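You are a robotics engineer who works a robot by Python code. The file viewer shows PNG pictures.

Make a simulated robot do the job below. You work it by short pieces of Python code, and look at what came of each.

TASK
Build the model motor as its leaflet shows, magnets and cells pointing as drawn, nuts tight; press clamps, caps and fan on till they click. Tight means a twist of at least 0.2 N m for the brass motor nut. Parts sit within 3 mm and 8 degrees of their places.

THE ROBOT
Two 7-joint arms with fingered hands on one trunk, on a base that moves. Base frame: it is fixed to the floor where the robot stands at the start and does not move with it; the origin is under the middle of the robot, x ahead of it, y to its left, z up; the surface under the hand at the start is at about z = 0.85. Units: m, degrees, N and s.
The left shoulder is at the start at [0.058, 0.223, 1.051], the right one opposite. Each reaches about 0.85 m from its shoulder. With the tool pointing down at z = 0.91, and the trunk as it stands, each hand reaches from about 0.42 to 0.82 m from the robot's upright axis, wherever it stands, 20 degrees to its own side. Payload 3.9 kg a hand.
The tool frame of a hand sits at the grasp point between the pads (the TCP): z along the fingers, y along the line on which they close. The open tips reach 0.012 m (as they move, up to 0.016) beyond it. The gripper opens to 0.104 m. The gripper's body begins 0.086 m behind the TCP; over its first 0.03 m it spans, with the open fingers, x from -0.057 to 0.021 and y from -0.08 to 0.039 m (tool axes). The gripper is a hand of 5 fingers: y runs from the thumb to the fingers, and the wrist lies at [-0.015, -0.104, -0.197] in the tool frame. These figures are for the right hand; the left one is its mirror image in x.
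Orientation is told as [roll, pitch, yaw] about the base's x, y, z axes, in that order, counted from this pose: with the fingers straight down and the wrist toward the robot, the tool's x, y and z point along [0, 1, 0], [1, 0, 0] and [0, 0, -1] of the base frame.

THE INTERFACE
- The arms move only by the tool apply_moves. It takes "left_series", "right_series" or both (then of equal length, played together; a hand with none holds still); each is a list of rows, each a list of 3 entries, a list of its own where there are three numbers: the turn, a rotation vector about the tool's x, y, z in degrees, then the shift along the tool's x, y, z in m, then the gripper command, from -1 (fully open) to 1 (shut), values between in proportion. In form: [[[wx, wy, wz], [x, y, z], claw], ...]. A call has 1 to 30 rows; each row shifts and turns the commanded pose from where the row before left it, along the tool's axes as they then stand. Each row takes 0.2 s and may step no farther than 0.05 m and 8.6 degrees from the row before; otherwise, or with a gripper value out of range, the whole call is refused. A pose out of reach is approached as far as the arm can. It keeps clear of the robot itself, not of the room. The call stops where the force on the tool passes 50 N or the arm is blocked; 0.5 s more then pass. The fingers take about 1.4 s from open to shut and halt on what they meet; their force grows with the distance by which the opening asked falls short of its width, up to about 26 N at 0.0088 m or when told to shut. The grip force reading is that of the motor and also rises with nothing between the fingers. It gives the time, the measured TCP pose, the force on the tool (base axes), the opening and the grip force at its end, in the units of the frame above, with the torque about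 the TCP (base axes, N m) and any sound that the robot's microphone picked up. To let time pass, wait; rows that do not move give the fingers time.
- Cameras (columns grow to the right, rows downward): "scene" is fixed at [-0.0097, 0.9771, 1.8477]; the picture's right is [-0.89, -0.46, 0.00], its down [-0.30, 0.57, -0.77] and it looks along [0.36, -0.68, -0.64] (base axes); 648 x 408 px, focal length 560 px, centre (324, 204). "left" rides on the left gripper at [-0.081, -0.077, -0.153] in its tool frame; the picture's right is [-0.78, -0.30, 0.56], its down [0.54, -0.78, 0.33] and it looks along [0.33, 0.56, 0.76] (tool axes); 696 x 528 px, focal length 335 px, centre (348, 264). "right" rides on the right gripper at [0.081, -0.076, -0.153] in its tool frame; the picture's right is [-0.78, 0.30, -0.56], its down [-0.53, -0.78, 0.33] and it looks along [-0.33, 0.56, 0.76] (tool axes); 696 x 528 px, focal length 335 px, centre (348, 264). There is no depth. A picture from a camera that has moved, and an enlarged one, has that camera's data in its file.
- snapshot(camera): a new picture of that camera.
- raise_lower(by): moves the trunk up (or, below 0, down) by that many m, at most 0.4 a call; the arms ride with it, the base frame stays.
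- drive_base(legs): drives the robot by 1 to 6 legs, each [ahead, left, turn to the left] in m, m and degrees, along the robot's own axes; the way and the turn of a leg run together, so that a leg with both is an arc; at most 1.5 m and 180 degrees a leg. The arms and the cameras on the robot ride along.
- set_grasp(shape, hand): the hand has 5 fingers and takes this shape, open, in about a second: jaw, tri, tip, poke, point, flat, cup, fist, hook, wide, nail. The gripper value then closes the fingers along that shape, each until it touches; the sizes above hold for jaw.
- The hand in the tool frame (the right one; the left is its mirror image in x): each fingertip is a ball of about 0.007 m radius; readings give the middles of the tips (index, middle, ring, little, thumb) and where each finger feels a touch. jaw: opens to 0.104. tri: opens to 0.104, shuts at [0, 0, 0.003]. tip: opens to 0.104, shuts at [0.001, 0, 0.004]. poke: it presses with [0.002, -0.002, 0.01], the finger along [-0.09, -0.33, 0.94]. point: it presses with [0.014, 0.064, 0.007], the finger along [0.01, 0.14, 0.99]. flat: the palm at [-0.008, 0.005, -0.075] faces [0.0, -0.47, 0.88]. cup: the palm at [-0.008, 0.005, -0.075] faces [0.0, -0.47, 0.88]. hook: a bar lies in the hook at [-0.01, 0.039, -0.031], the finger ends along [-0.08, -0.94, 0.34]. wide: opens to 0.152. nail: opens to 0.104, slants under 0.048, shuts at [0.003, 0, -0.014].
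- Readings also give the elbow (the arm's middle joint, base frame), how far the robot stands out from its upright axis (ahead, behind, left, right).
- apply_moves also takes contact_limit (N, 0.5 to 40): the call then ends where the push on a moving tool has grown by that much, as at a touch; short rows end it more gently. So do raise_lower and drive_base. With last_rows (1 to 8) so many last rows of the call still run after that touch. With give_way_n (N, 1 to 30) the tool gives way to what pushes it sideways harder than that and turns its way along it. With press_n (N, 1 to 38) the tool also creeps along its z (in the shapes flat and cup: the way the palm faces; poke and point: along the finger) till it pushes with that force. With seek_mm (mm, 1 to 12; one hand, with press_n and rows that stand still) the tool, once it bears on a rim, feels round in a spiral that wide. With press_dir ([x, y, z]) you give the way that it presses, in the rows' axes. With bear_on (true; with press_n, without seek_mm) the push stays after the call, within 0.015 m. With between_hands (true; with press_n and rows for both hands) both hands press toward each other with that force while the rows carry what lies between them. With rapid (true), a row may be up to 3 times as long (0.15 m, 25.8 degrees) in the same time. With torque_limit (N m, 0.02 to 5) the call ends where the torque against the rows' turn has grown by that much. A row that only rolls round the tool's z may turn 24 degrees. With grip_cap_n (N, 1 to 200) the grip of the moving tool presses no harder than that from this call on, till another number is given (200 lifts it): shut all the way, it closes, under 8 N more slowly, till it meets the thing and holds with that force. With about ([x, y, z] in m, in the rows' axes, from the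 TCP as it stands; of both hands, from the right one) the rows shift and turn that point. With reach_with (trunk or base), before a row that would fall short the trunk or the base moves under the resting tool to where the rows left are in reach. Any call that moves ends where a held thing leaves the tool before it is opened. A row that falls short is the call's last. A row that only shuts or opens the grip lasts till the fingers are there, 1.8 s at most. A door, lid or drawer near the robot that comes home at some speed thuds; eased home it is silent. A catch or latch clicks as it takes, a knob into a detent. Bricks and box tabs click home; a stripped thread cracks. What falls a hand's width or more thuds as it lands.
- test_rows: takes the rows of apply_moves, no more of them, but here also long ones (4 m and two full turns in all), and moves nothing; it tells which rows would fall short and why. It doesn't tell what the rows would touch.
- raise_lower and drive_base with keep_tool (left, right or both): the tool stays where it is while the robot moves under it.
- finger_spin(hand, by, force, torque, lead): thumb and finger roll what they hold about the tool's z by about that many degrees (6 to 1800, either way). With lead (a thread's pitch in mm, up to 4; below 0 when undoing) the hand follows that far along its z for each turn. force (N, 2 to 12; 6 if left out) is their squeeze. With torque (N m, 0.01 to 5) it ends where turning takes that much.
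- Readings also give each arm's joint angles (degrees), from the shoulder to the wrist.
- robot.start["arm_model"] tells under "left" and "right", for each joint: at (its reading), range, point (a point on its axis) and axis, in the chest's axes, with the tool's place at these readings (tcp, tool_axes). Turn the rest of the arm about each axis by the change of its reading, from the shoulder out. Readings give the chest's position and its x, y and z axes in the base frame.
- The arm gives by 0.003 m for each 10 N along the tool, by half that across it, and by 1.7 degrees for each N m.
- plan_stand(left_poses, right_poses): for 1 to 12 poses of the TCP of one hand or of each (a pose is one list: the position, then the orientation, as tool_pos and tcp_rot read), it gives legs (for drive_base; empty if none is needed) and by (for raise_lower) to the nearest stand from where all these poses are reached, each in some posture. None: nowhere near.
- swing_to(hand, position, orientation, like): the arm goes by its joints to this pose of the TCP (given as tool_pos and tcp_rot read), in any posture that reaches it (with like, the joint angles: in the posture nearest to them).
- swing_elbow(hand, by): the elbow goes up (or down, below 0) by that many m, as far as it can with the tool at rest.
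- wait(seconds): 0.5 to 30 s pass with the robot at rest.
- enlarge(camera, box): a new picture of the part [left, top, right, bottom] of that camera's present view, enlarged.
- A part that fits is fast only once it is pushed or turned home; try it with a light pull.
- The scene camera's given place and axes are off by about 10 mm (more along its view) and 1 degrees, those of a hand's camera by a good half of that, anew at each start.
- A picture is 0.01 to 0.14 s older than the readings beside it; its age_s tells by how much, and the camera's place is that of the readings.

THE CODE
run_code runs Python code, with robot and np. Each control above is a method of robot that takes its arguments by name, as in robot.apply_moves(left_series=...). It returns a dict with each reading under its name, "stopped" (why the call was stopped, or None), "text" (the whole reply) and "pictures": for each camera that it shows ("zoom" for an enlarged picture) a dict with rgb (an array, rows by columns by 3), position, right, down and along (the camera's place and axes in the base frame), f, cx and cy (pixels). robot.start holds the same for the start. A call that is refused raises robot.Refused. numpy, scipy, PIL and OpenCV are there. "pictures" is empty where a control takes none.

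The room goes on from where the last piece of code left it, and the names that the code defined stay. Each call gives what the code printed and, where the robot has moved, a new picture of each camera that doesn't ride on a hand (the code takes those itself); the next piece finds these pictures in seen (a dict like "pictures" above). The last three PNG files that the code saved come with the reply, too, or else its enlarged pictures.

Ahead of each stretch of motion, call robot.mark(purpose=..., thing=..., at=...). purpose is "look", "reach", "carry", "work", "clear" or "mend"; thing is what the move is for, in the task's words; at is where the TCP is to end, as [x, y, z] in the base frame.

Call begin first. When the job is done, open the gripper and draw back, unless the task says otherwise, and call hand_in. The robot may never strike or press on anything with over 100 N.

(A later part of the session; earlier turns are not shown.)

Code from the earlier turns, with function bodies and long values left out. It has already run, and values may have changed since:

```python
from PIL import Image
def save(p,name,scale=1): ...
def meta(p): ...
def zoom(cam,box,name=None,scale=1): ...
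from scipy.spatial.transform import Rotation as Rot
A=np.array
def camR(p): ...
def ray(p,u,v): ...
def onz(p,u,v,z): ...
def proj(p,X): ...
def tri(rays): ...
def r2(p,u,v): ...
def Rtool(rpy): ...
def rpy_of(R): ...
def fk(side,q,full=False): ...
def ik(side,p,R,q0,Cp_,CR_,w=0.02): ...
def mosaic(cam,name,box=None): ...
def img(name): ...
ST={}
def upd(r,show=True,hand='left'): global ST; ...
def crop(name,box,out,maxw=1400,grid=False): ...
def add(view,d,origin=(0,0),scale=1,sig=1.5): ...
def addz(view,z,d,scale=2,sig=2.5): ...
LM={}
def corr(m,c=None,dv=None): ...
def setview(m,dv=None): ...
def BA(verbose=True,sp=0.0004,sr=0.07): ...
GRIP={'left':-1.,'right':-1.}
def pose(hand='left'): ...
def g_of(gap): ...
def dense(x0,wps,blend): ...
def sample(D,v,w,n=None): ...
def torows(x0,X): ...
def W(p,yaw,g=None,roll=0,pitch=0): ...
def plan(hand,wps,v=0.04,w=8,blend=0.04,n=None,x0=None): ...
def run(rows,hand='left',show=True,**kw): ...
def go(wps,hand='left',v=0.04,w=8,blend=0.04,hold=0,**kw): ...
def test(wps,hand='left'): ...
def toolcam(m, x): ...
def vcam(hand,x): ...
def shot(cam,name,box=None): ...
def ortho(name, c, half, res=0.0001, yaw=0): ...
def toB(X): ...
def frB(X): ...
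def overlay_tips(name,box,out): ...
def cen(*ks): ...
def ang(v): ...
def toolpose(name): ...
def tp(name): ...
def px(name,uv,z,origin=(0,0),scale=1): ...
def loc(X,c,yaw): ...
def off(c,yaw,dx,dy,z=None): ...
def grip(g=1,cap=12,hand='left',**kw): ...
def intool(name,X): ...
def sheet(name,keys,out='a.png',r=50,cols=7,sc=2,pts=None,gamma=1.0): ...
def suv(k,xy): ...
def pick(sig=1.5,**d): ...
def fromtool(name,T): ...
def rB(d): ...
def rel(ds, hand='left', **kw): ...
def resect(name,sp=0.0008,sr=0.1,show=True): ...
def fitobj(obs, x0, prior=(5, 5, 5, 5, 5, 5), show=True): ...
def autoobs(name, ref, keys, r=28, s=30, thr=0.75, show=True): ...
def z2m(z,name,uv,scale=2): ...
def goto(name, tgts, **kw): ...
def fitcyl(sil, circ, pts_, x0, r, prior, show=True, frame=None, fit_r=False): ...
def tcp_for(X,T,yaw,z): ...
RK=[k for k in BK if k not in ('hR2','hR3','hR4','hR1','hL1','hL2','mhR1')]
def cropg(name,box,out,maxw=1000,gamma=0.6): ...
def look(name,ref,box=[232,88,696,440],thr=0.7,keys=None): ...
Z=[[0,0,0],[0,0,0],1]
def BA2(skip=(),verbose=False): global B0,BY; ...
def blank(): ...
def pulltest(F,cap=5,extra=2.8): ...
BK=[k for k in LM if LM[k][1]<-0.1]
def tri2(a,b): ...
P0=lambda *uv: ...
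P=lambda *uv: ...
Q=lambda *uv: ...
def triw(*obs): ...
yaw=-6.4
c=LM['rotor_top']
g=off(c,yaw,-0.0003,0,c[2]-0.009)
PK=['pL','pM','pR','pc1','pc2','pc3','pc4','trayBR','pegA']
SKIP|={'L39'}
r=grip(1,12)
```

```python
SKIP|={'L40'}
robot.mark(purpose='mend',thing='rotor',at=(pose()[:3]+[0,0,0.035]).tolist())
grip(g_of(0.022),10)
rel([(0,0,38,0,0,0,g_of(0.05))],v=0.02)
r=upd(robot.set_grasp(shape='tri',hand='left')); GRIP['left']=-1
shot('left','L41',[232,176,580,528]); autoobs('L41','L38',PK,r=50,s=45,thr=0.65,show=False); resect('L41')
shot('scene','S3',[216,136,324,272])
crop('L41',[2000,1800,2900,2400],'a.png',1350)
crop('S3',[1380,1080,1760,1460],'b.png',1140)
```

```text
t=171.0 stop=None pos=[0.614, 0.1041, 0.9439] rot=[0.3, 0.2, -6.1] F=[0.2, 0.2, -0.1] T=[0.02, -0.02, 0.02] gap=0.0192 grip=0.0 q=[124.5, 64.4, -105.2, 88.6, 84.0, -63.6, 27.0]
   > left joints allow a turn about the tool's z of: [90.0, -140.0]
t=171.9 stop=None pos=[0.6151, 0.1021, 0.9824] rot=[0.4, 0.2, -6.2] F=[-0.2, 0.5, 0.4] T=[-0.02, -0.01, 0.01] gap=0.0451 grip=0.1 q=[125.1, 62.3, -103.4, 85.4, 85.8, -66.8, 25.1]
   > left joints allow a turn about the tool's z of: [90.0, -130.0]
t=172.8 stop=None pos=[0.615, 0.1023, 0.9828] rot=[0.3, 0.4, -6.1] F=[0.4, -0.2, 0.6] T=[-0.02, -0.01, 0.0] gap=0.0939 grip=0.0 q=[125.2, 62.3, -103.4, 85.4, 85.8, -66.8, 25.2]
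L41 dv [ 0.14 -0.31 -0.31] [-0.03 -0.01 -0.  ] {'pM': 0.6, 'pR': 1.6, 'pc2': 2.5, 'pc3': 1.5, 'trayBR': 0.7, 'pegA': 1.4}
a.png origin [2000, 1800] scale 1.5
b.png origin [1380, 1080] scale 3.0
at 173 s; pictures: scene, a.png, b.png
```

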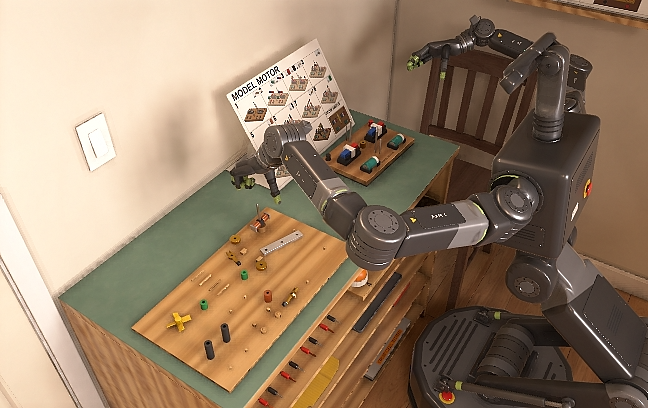

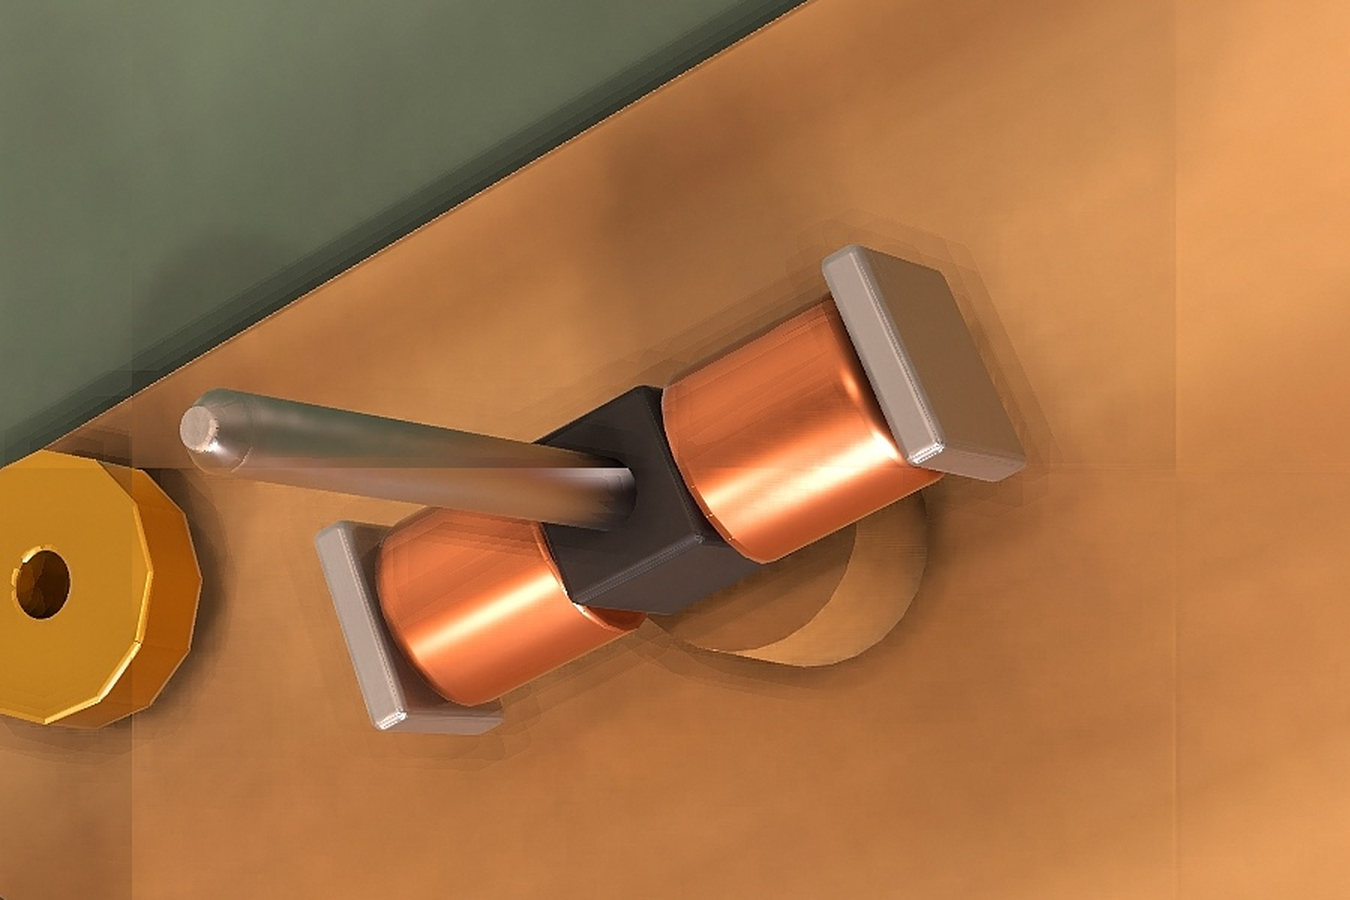

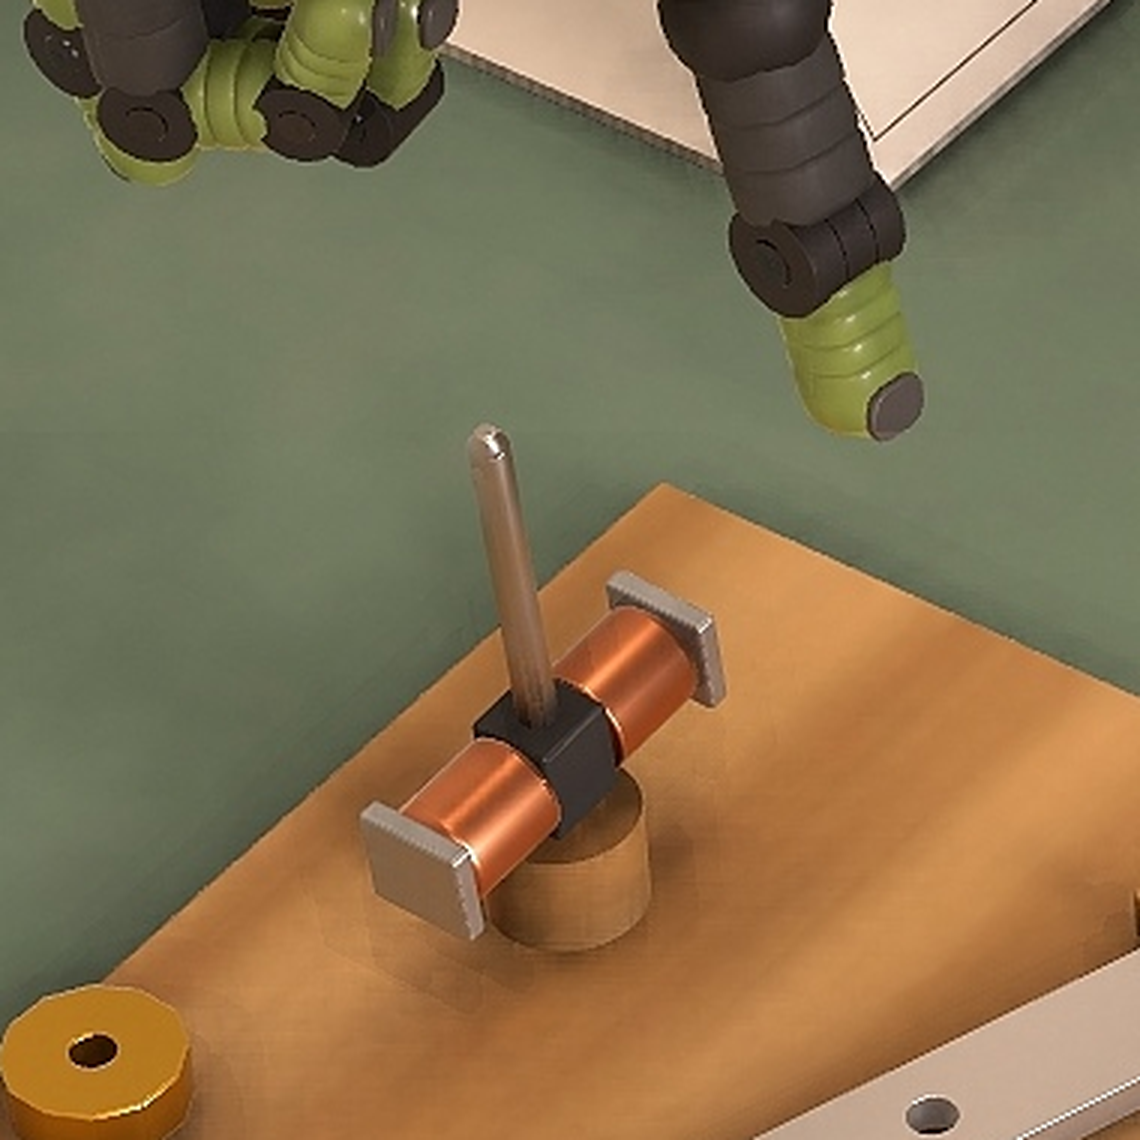

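```python
SKIP|={'L41'}
P=lambda *uv:A([2000,1800])+A(uv)/1.5; Q=lambda *uv:A([1380,1080])+A(uv)/3
RP={'t':(0,0,0),'rf':(9.4,-28.3,-56.2),'rn':(-9.4,-28.3,-56.2),'lf':(9.4,28.3,-56.2),'ln':(-9.4,28.3,-56.2)}
ob=[('L41',RP[k],P(*uv)) for k,uv in dict(t=(198,427),rf=(855,245),rn=(945,452),lf=(315,540),ln=(378,728)).items()]+[('S3',RP[k],Q(*uv)) for k,uv in dict(t=(488,430),rf=(622,571),rn=(714,619),lf=(360,818),ln=(452,868)).items()]
x=fitcyl([],[],ob,[614,110,952,0,0,-6],3,(10,10,3,10,10,10))
Rm=Rot.from_euler('xyz',x[3:6],degrees=True)
for h in (-12,-30,-56,-90): print(h,x[:3]+Rm.apply([0,0,h]))
print(LM['rotor_top']); blank()
```

```text
cyl [614.66 111.48 951.45  -4.72   0.07  -8.3 ] sd [0.26 0.24 0.37 0.24 0.25 0.24] res [ 0.9 -0.9 -3.5 -3.4  0.6  4.4 -0.  -7.5  2.1  7.1 -1.2  0.8 -2.2  0.2  0.9  1.  -0.9 -1.3  2.5 -0.4]
-12 [614.5043 110.5024 939.4864]
-30 [614.2674 109.041  921.5474]
-56 [613.9251 106.93   895.6355]
-90 [613.4776 104.1695 861.7507]
[0.6136 0.1042 0.9522]
at 173 s; pictures: z.png
```

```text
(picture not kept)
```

```python
c=(x[:3]+Rm.apply([0,0,-14]))*1e-3; yaw=-8.3
g=off(c,yaw,-0.002,0,c[2]+0.0035)
robot.mark(purpose='reach',thing='rotor',at=g.tolist())
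goto('L41',[W([g[0],g[1],0.965],yaw,g_of(0.026)),W(g,yaw,g_of(0.02))],v=0.01,blend=0.004,hold=1)
print(ST['left_fingertips'])
shot('left','L42',[232,176,580,528]); autoobs('L42','L38',PK,r=50,s=45,thr=0.65,show=False); resect('L42'); print(intool('L42',c)*1e3); SKIP|={'L42'}
crop('L42',[1750,1600,2450,2300],'a.png',900)
```

```text
t=175.4 stop=None pos=[0.61, 0.1101, 0.9413] rot=[-0.3, 0.0, -8.4] F=[-0.6, 0.4, 0.1] T=[0.0, -0.03, 0.0] gap=0.0192 grip=0.1 q=[120.6, 65.7, -103.5, 88.3, 84.7, -61.6, 23.3]
   > left joints allow a turn about the tool's z of: [90.0, -140.0]
[[-0.0079, 0.0154, 0.0042], [0.0088, 0.0161, 0.0037], [0.0247, -0.007, -0.0559], [0.036, -0.0076, -0.0616], [0.0003, -0.0169, 0.0036]]
L42 dv [0.44 0.11 0.57] [ 0.02 -0.04 -0.02] {'pL': 0.4, 'pM': 0.4, 'pR': 1.5, 'pc1': 1.9, 'pc2': 2.5, 'pc3': 1.7, 'pc4': 0.6, 'trayBR': 2.0, 'pegA': 2.0}
[-0.0318  4.23    2.9498]
a.png origin [1750, 1600] scale 1.2857
at 175 s; pictures: scene, a.png
```

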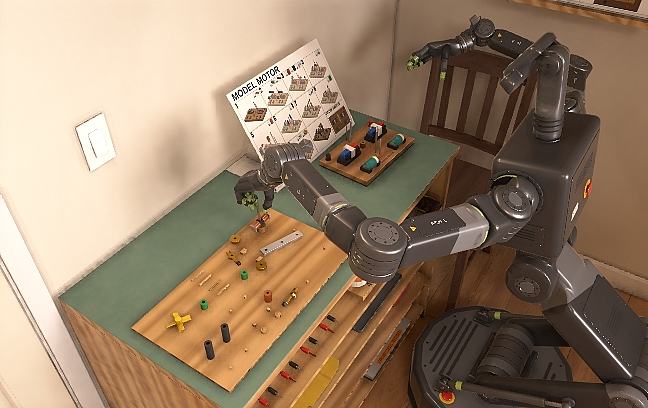

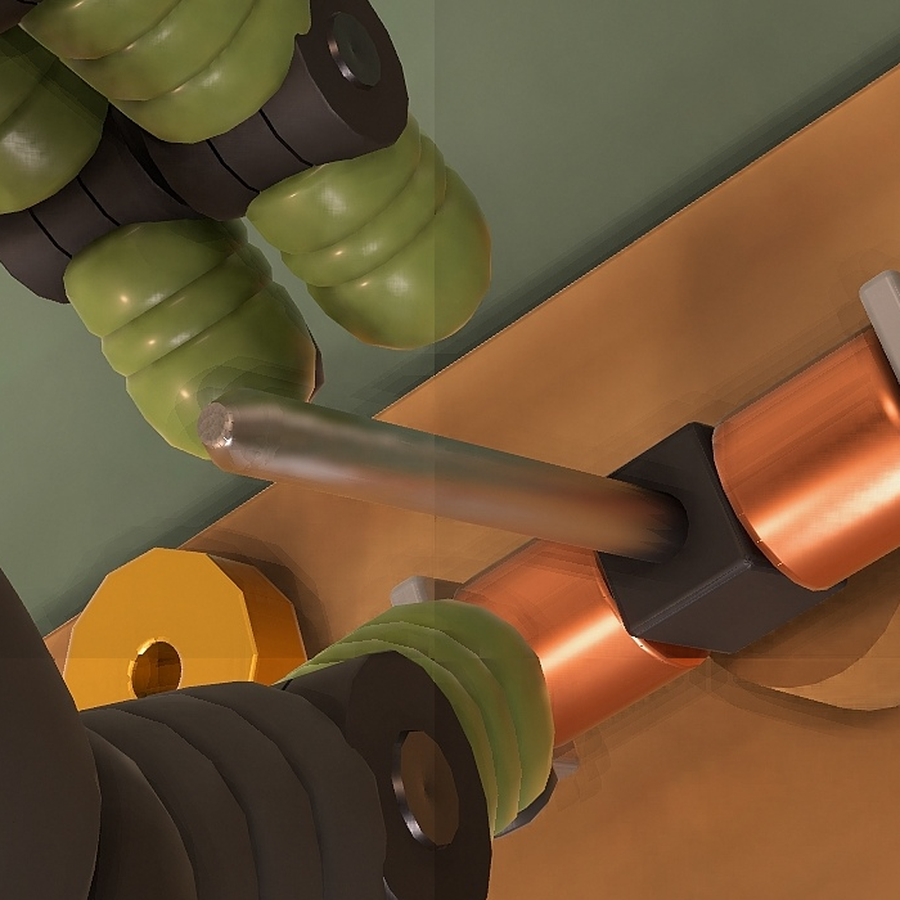

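```python
r=run([Z,Z],grip_cap_n=7); print(r['left_fingertips'])
z=zoom('left',[290,265,440,379],'a.png',1.3)
```

```text
t=176.9 stop=None pos=[0.6101, 0.1101, 0.941] rot=[-0.3, 0.0, -8.4] F=[-0.4, 0.3, -0.2] T=[0.0, 0.01, -0.01] gap=0.0 grip=6.1 q=[120.6, 65.7, -103.5, 88.3, 84.7, -61.5, 23.3]
   > left_touch: [[-0.0026, 0.0046, 0.0042], [0.0025, 0.0049, -0.0005], -, -, [-0.0001, 0.0019, 0.0023]]
   > left joints allow a turn about the tool's z of: [90.0, -140.0]
[[-0.008, 0.0057, 0.0039], [0.0086, 0.0015, 0.0031], [0.0249, -0.0069, -0.0583], [0.0353, -0.0075, -0.0644], [-0.0001, -0.005, 0.002]]
at 177 s; pictures: scene, a.png
```

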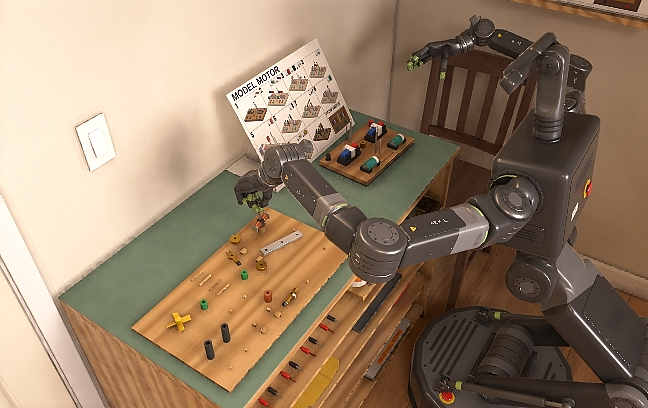

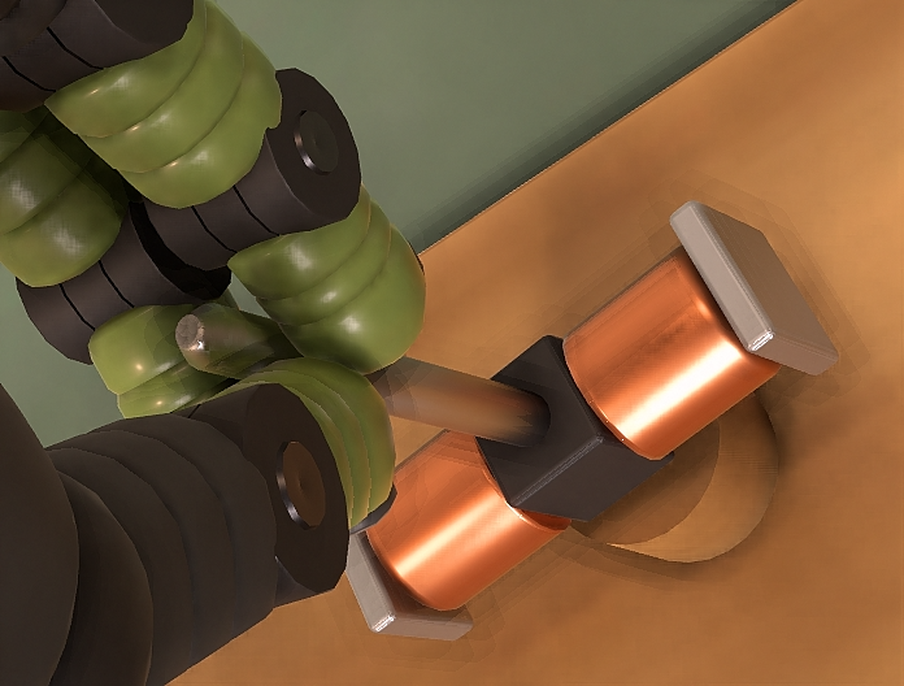

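```python
print(ST.keys() if hasattr(ST,'keys') else ST)
print(pose('left'))
print({k:np.round(v,4).tolist() for k,v in LM.items()})
print(RP)
print(BK,RK,PK)
```

```text
dict_keys(['stopped', 'text', 'clock', 'left_tool_pos', 'left_tcp_rot', 'left_ft_force', 'left_mean force', 'left_wrist_torque', 'left_finger_gap', 'left_gripper_force', 'left_shape', 'left_fingertips', 'left_touch', 'left_joint angles', 'left_elbow', 'right_tool_pos', 'right_tcp_rot', 'right_ft_force', 'right_mean force', 'right_wrist_torque', 'right_finger_gap', 'right_gripper_force', 'right_shape', 'right_fingertips', 'right_joint angles', 'right_elbow', "left joints allow a turn about the tool's z of", 'trunk travel left (down, up)', 'robot x, y, heading', 'stands out', 'chest position', 'chest axes', 'pictures'])
[ 0.6101  0.1101  0.941  -0.3     0.     -8.4   ]
{'bBL': [0.6118, -0.2154, 0.8718], 'bFL': [0.4458, -0.1874, 0.8719], 'bearing': [0.5264, -0.3371, 0.8895], 'black': [0.6332, 0.3726, 0.8746], 'blackpin': [0.591, -0.2316, 0.8842], 'br1': [0.6267, 0.2208, 0.8643], 'br2': [0.4347, 0.2618, 0.8684], 'cAa': [0.4302, 0.0778, 0.8849], 'cAb': [0.4206, 0.0653, 0.8847], 'cAc': [0.3947, 0.0848, 0.8854], 'cAd': [0.404, 0.0975, 0.885], 'cBa': [0.4366, 0.1347, 0.8851], 'cBb': [0.4207, 0.1063, 0.8852], 'cBc': [0.4071, 0.1136, 0.886], 'cBd': [0.4229, 0.1422, 0.8857], 'comm': [0.4768, 0.2952, 0.8834], 'fan': [0.6153, 0.44, 0.8748], 'green1': [0.5614, 0.2632, 0.8772], 'green2': [0.592, 0.379, 0.8784], 'hL1': [0.486, -0.227, 0.8844], 'hL2': [0.4533, -0.2215, 0.8845], 'hL3': [0.4764, -0.2841, 0.884], 'hL4': [0.4438, -0.2786, 0.8837], 'm1a': [0.4992, 0.1321, 0.8725], 'm1b': [0.4829, 0.0646, 0.8726], 'm1c': [0.4678, 0.0681, 0.8728], 'm1d': [0.4839, 0.1353, 0.8733], 'm2b': [0.484, 0.1575, 0.8722], 'm2c': [0.469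, 0.1528, 0.8729], 'mhL1': [0.5562, -0.2292, 0.8964], 'mhL2': [0.5435, -0.305, 0.8967], 'mhL3': [0.5208, -0.3013, 0.8961], 'mhL4': [0.5333, -0.2255, 0.896], 'nut1': [0.6479, 0.1731, 0.8725], 'nut2': [0.5419, 0.2194, 0.8726], 'pL': [0.5616, 0.1659, 0.8652], 'pM': [0.541, 0.1247, 0.8651], 'pR': [0.5206, 0.0836, 0.8649], 'pc1': [0.5766, 0.1716, 0.8651], 'pc2': [0.525, 0.0681, 0.8647], 'pc3': [0.5055, 0.0779, 0.8646], 'pc4': [0.5571, 0.1814, 0.8651], 'peg1': [0.5262, 0.3147, 0.8662], 'peg2': [0.4504, 0.4835, 0.8669], 'pinF': [0.4662, -0.327, 0.9264], 'pinR': [0.5867, -0.3478, 0.9259], 'postF': [0.481, -0.3295, 0.9634], 'postR': [0.5719, -0.3448, 0.9636], 'red': [0.5516, 0.4986, 0.8752], 'rotor_top': [0.6136, 0.1042, 0.9522], 'tabL': [0.4603, -0.2799, 0.89], 'tabR': [0.4358, -0.4239, 0.8903], 'trayBR': [0.6493, 0.0208, 0.8594], 'trayFR': [0.3727, 0.0506, 0.8553], 'tube1': [0.4978, 0.4286, 0.9058], 'tube2': [0.503, 0.478, 0.9059], 'bBR': [0.5673, -0.4801, 0.8718], 'hR1': [0.4616, -0.3708, 0.8841], 'hR2': [0.4288, -0.365, 0.8827], 'hR3': [0.4519, -0.4281, 0.8853], 'hR4': [0.4193, -0.4226, 0.8846], 'mhR1': [0.5324, -0.3731, 0.8959], 'mhR2': [0.5195, -0.4492, 0.8961], 'mhR3': [0.4965, -0.4455, 0.896], 'mhR4': [0.5093, -0.3691, 0.8961], 'redpin': [0.553, -0.4584, 0.8837], 'pegA': [0.5353, 0.0726, 0.8664], 'pegB': [0.4372, 0.0931, 0.8659], 'm2a': [0.4632, 0.2236, 0.8727], 'cell1p': [0.6489, 0.2872, 0.8718], 'cell2p': [0.5942, 0.293, 0.8718], 'gL_bf': [0.5522, -0.2324, 0.9061], 'gL_rf': [0.541, -0.301, 0.9063], 'gL_rn': [0.526, -0.2985, 0.9061], 'redwash': [0.5526, -0.4583, 0.8732], 'gR_bf': [0.5285, -0.3765, 0.9055], 'gR_mf': [0.5225, -0.4109, 0.9061], 'gR_mn': [0.5073, -0.4086, 0.9061], 'gR_rf': [0.5167, -0.4451, 0.9062], 'gR_rn': [0.5015, -0.4427, 0.9065]}
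{'t': (0, 0, 0), 'rf': (9.4, -28.3, -56.2), 'rn': (-9.4, -28.3, -56.2), 'lf': (9.4, 28.3, -56.2), 'ln': (-9.4, 28.3, -56.2)}
['bBL', 'bFL', 'bearing', 'blackpin', 'hL1', 'hL2', 'hL3', 'hL4', 'mhL1', 'mhL2', 'mhL3', 'mhL4', 'pinF', 'pinR', 'postF', 'postR', 'tabL', 'tabR', 'bBR', 'hR1', 'hR2', 'hR3', 'hR4', 'mhR1', 'mhR2', 'mhR3', 'mhR4', 'redpin', 'gL_bf', 'gL_rf', 'gL_rn', 'redwash', 'gR_bf', 'gR_mf', 'gR_mn', 'gR_rf', 'gR_rn'] ['bBL', 'bFL', 'bearing', 'blackpin', 'hL3', 'hL4', 'mhL1', 'mhL2', 'mhL3', 'mhL4', 'pinF', 'pinR', 'postF', 'postR', 'tabL', 'tabR', 'bBR', 'mhR2', 'mhR3', 'mhR4', 'redpin'] ['pL', 'pM', 'pR', 'pc1', 'pc2', 'pc3', 'pc4', 'trayBR', 'pegA']
at 177 s; pictures: none, as the robot has not moved
```

```python
shot('left','L43',[232,88,696,440])
crop('L43',(1400,1300,3000,2640),'a.png',1400)
print(ST['text'][:2500])
print(ST['left_fingertips'])
```

```text
a.png origin [1400, 1300] scale 0.875
clock: 176.9
left_tool_pos: [0.6101, 0.1101, 0.941]
left_tcp_rot: [-0.3, 0.0, -8.4]
left_ft_force: [-0.4, 0.3, -0.2]
left_mean force: [-0.01, -0.09, 0.05]
left_wrist_torque: [0.0, 0.01, -0.01]
left_finger_gap: 0.0
left_gripper_force: 6.1
left_shape: tri
left_fingertips: [[-0.008, 0.0057, 0.0039], [0.0086, 0.0015, 0.0031], [0.0249, -0.0069, -0.0583], [0.0353, -0.0075, -0.0644], [-0.0001, -0.005, 0.002]]
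left_touch: [[-0.0026, 0.0046, 0.0042], [0.0025, 0.0049, -0.0005], -, -, [-0.0001, 0.0019, 0.0023]]
left_joint angles: [120.6, 65.7, -103.5, 88.3, 84.7, -61.5, 23.3]
left_elbow: [0.2355, 0.2706, 1.1029]
right_tool_pos: [0.4498, -0.6486, 1.0006]
right_tcp_rot: [55.1, -5.2, -4.8]
right_ft_force: [0.5, 0.1, 0.6]
right_mean force: [0.07, -0.12, 0.12]
right_wrist_torque: [0.02, -0.01, 0.0]
right_finger_gap: 0.1035
right_gripper_force: 0.0
right_shape: jaw
right_fingertips: [[0.006, 0.0577, 0.0035], [-0.0108, 0.0592, 0.0045], [-0.0275, 0.0588, -0.0004], [-0.0431, 0.0572, -0.0185], [0.0001, -0.0583, 0.0024]]
right_joint angles: [70.3, 81.6, -49.3, 87.1, -44.4, 55.7, -172.5]
right_elbow: [0.027, -0.7713, 1.0352]
left joints allow a turn about the tool's z of: [90.0, -140.0]
trunk travel left (down, up): [-0.175, 0.216]
robot x, y, heading: [-0.0269, -0.2176, -6.6]
stands out: [0.637, 0.423, 0.579, 0.612]
chest position: [-0.0071, -0.2198, 1.0591]
chest axes: [[0.9793, -0.1173, -0.1648], [0.119, 0.9929, 0.0003], [0.1636, -0.0199, 0.9863]]
[[-0.008, 0.0057, 0.0039], [0.0086, 0.0015, 0.0031], [0.0249, -0.0069, -0.0583], [0.0353, -0.0075, -0.0644], [-0.0001, -0.005, 0.002]]
at 177 s; pictures: a.png
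```

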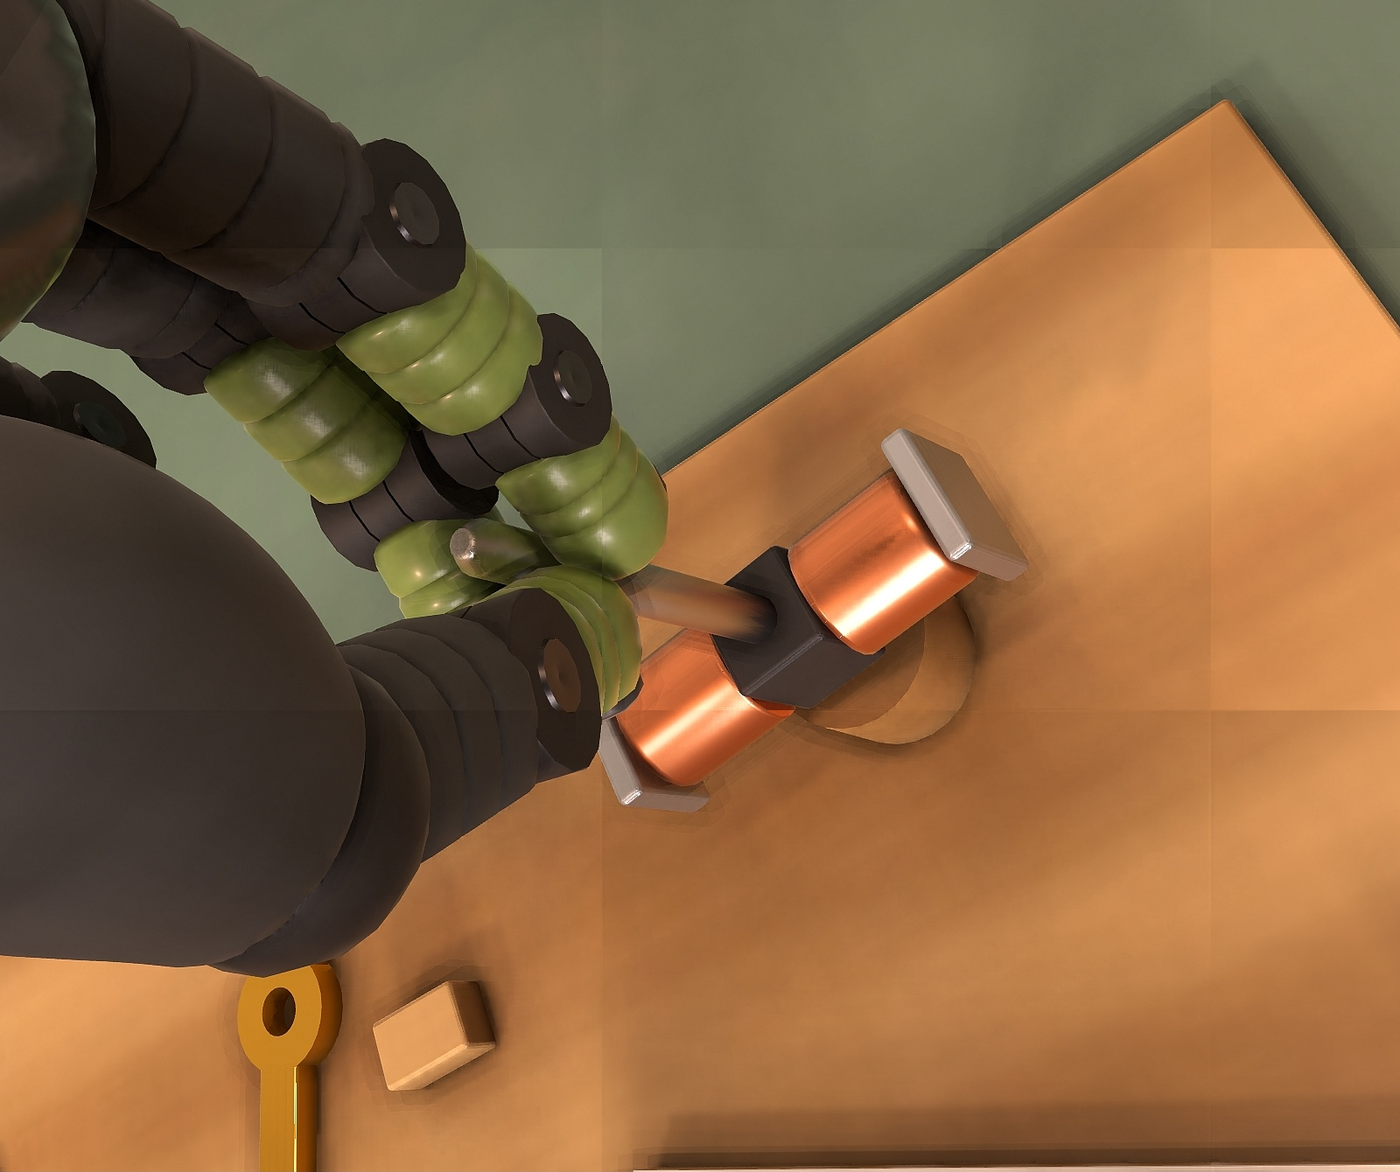

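```python
o=A([1400,1300]); s=0.875
f=lambda u,v:o+A([u,v])/s
obs=[('L43',RP['t'],f(463,547)),('L43',RP['rf'],f(904,428)),('L43',RP['rn'],f(974,550)),('L43',RP['ln'],f(622,805))]
t=fromtool('L43',[0,0.0045,-0.0115]); x0=np.r_[toB(t)*1e3,-4,0,1]
x=fitobj(obs,x0,(1,1,3,6,6,10))
print(toB(tp('L43')[:3])*1e3,tp('L43')[3:], toB([0.6136,0.1042,0.88])*1e3)
R=Rot.from_euler('xyz',x[3:],degrees=True)
for h in (0,-14,-56,-75,-92): print(h,np.round(x[:3]+R.apply([0,0,h]),1))
```

```text
fit [ 11.2  454.83 951.63  -3.76  -0.51   6.06] sd [0.39 0.4  0.64 0.27 0.29 0.29] res [1.5 5.1 5.  3. ]
[  7.8493 455.6166 939.4555] [-0.2809  0.1074 -8.3938] [ 12.6732 449.7243 880.    ]
0 [ 11.2 454.8 951.6]
-14 [ 11.4 453.9 937.7]
-56 [ 12.1 451.2 895.8]
-75 [ 12.4 450.  876.8]
-92 [ 12.7 448.9 859.8]
at 177 s; pictures: none, as the robot has not moved
```

```python
p=pose()
robot.mark(purpose="carry",thing="rotor",at=[0.5265,-0.3372,0.955])
r=rel([(1.1,-4.8,0.5),(1.1,-4.8,24)],v=0.005,blend=0.002,grip_cap_n=8)
if not r['stopped']: r=rel([(0,0,40)],v=0.015)
print(ST['left_touch'],ST['left_fingertips'])
shot('left','L44',[232,88,696,440])
crop('L44',(1400,1300,3000,2640),'a.png',1400)
```

```text
t=179.0 stop=None pos=[0.611, 0.1069, 0.964] rot=[-0.3, 0.1, -8.4] F=[-0.4, 0.1, -0.7] T=[-0.04, -0.04, 0.0] gap=0.0 grip=7.9 q=[122.1, 64.5, -101.9, 87.0, 85.7, -64.6, 22.8]
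   > left_touch: [-, [0.001, 0.0105, -0.0055], -, -, -]
   > left joints allow a turn about the tool's z of: [90.0, -140.0]
t=180.2 stop=None pos=[0.6117, 0.1043, 1.0062] rot=[-0.3, 0.0, -8.4] F=[-0.5, 0.7, -1.3] T=[-0.02, 0.03, -0.02] gap=0.0 grip=7.9 q=[127.7, 62.2, -102.4, 83.8, 89.0, -68.9, 20.9]
   > left_touch: [-, [0.0007, 0.0111, -0.0051], -, -, -]
   > left joints allow a turn about the tool's z of: [80.0, -130.0]
[None, [0.0007, 0.0111, -0.0051], None, None, None] [[-0.0073, 0.0017, 0.0038], [0.0077, -0.0001, 0.0025], [0.025, -0.0035, -0.0649], [0.0369, -0.006, -0.0696], [0.0001, -0.0002, 0.0005]]
a.png origin [1400, 1300] scale 0.875
at 180 s; pictures: scene, a.png
```

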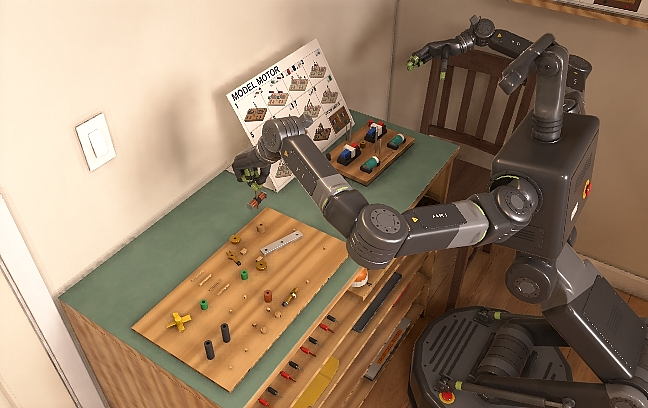

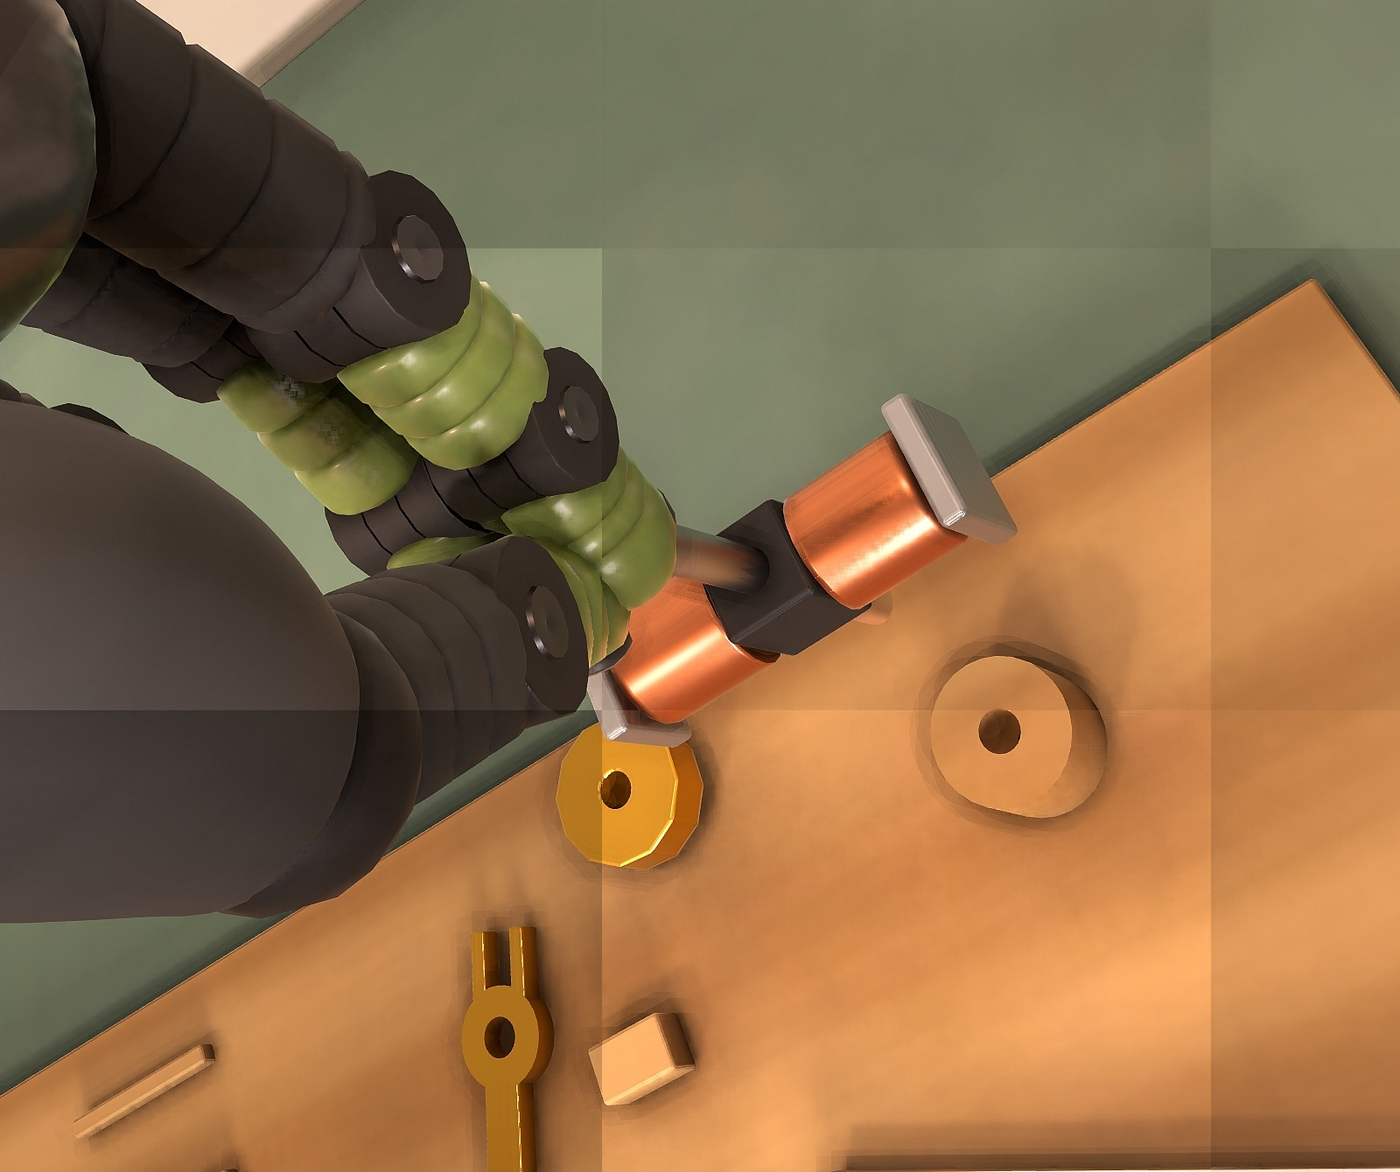

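```python
o=A([1400,1300]); s=0.875
f=lambda u,v:o+A([u,v])/s
obs=[('L44',RP['rf'],f(905,393)),('L44',RP['rn'],f(966,519)),('L44',RP['ln'],f(613,741))]
t=fromtool('L44',[0,0.011,-0.0115]); x0=np.r_[toB(t)*1e3,0,0,6]
x=fitobj(obs,x0,(1,2,5,6,6,10))
R=Rot.from_euler('xyz',x[3:],degrees=True)
for h in (0,-14,-56,-75,-92): print(h,np.round(x[:3]+R.apply([0,0,h]),1), np.round(intool('L44',frB((x[:3]+R.apply([0,0,h]))*1e-3))*1e3,1))
z1=robot.enlarge(camera='left',box=[400,260,464,324])['pictures']['zoom']['rgb']
r=robot.wait(seconds=1.0); print(r['left_mean force'],r['left_touch'],r['left_fingertips'])
z2=robot.enlarge(camera='left',box=[400,260,464,324])['pictures']['zoom']['rgb']
import cv2
g1=cv2.cvtColor(z1,cv2.COLOR_RGB2GRAY).astype(np.float32); g2=cv2.cvtColor(z2,cv2.COLOR_RGB2GRAY).astype(np.float32)
print(z1.shape,cv2.phaseCorrelate(g1,g2))
Image.fromarray(np.hstack([z1,z2])).save('a.png')
z=robot.enlarge(camera='scene',box=[220,150,290,220])['pictures']['zoom']['rgb']; Image.fromarray(z).resize((900,900)).save('b.png')
pr=robot.snapshot(camera='right')['pictures']['right']; uv=proj(pr,pose()[:3])[0]; print(uv)
Image.fromarray(pr['rgb']).save('c.png')
```

```text
fit [  22.64  450.94 1014.6    -3.44    0.73    2.13] sd [0.86 0.75 1.55 1.25 1.09 0.61] res [2.1 2.  0.2]
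0 [  22.6  450.9 1014.6] [-1.7 11.8 -9.6]
-14 [  22.5  450.1 1000.6] [-2.5 11.6  4.4]
-56 [ 22.1 447.6 958.7] [-4.9 11.2 46.4]
-75 [ 21.9 446.4 939.7] [-6.  11.1 65.3]
-92 [ 21.7 445.4 922.8] [-7.  10.9 82.3]
[0.01, 0.03, -0.52] [None, [0.0005, 0.0112, -0.0067], None, None, None] [[-0.0073, 0.0017, 0.0038], [0.0077, -0.0001, 0.0025], [0.025, -0.0035, -0.0649], [0.0369, -0.006, -0.0696], [0.0001, -0.0002, 0.0005]]
(528, 696, 3) ((0.02571512871622872, -0.3082588261567025), 0.4123121161912204)
[-38.2263 225.9259]
at 181 s; pictures: scene, a.png, b.png, c.png
```

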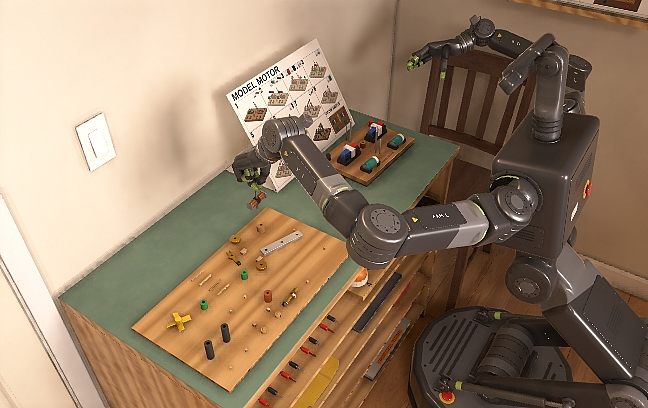

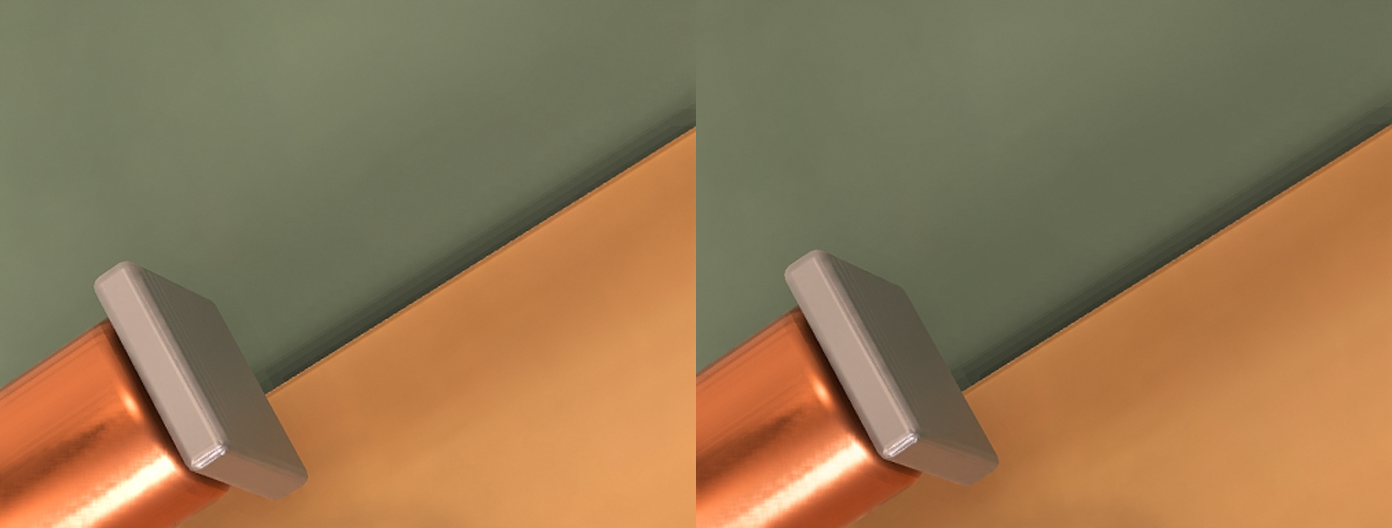

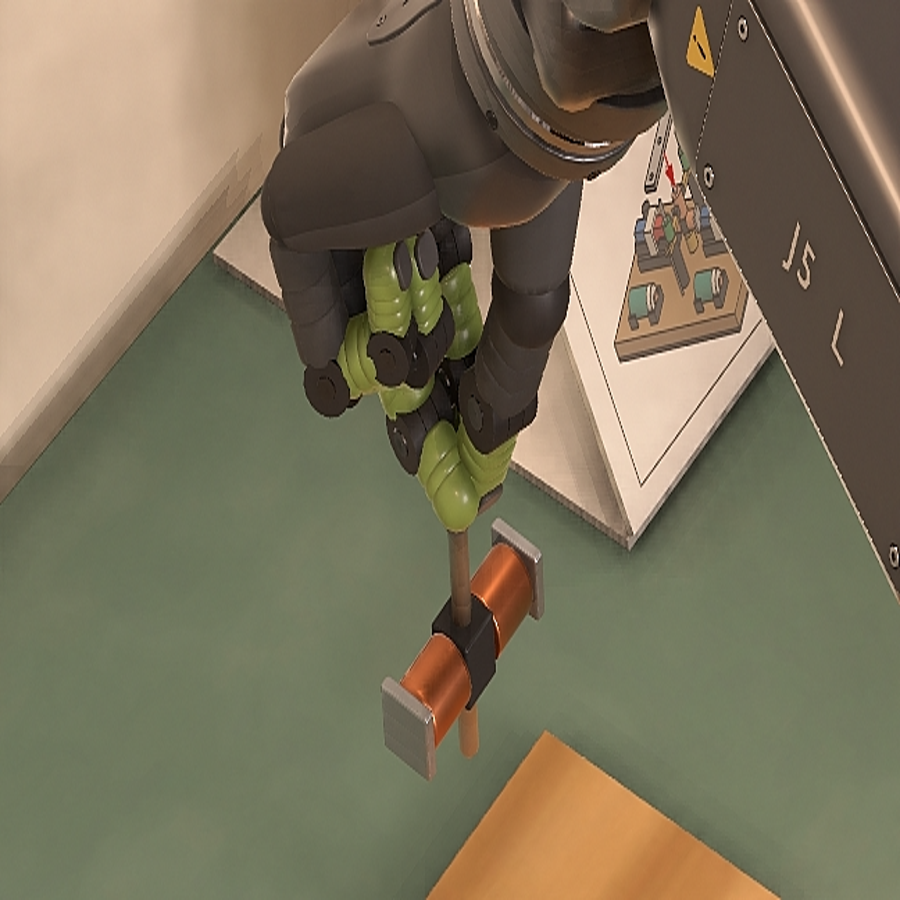

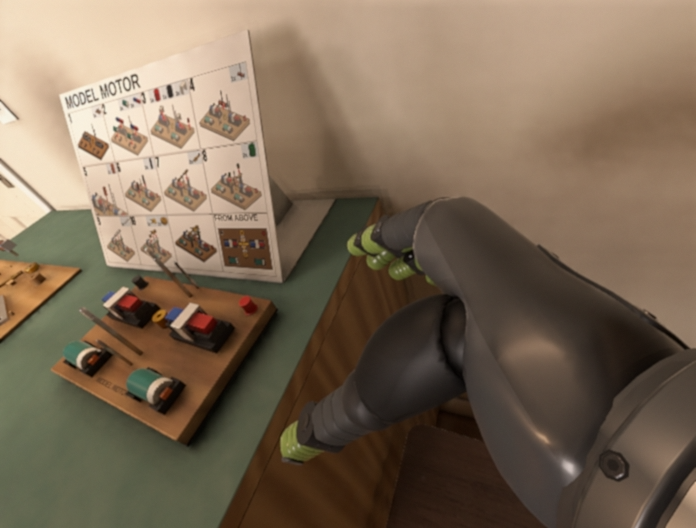

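```python
shot('left','L45',[232,176,580,440])
def track(a,b,uv,r=28,s=30):
    u,v=[int(round(k)) for k in uv]
    T=cv2.cvtColor(np.ascontiguousarray(img(a)[v-r:v+r+1,u-r:u+r+1]),cv2.COLOR_RGB2GRAY).astype(np.float32)
    S=cv2.cvtColor(np.ascontiguousarray(img(b)[v-r-s:v+r+s+1,u-r-s:u+r+s+1]),cv2.COLOR_RGB2GRAY).astype(np.float32)
    m=cv2.matchTemplate(S,T,cv2.TM_CCOEFF_NORMED); j,i=np.unravel_index(m.argmax(),m.shape)
    sub=lambda a_,b_,c_:0.5*(a_-c_)/(a_-2*b_+c_)
    di=sub(*m[j,i-1:i+2]) if 0<i<2*s else 0; dj=sub(*m[j-1:j+2,i]) if 0<j<2*s else 0
    return A(uv)+[i+di-s,j+dj-s],float(m.max())
P0=[f(905,393),f(966,519),f(613,741)]
for n,uv in dict(rf=P0[0],rn=P0[1],ln=P0[2],hub=f(812,592),hub2=f(778,500),stub=f(885,612),rb=f(1015,535),stand=f(999,731),finger=f(578,412)).items():
    q,c=track('L44','L45',uv); print(n,np.round(q-uv,1),round(c,2))
obs=[('L45',RP[k],track('L44','L45',uv)[0]) for k,uv in zip(('rf','rn','ln'),P0)]
x2=fitobj(obs,x0,(1,2,5,6,6,10))
crop('L45',(1900,1650,2700,2250),'a.png',1400)
```

```text
rf [-4.  -8.4] 0.98
rn [-2.5 -9. ] 0.95
ln [-0.6 -6.9] 0.83
hub [-2. -8.] 0.99
hub2 [-3.  -7.8] 0.99
stub [-3.3 -9.2] 0.94
rb [ -4.  -10.7] 0.97
stand [ 0.2 -1.8] 0.97
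finger [0. 0.] 1.0
fit [  22.67  450.9  1014.18   -3.44   -0.15    2.41] sd [0.87 0.77 1.56 1.26 1.1  0.6 ] res [2.1 2.1 0.2]
a.png origin [1900, 1650] scale 1.75
at 181 s; pictures: a.png
```

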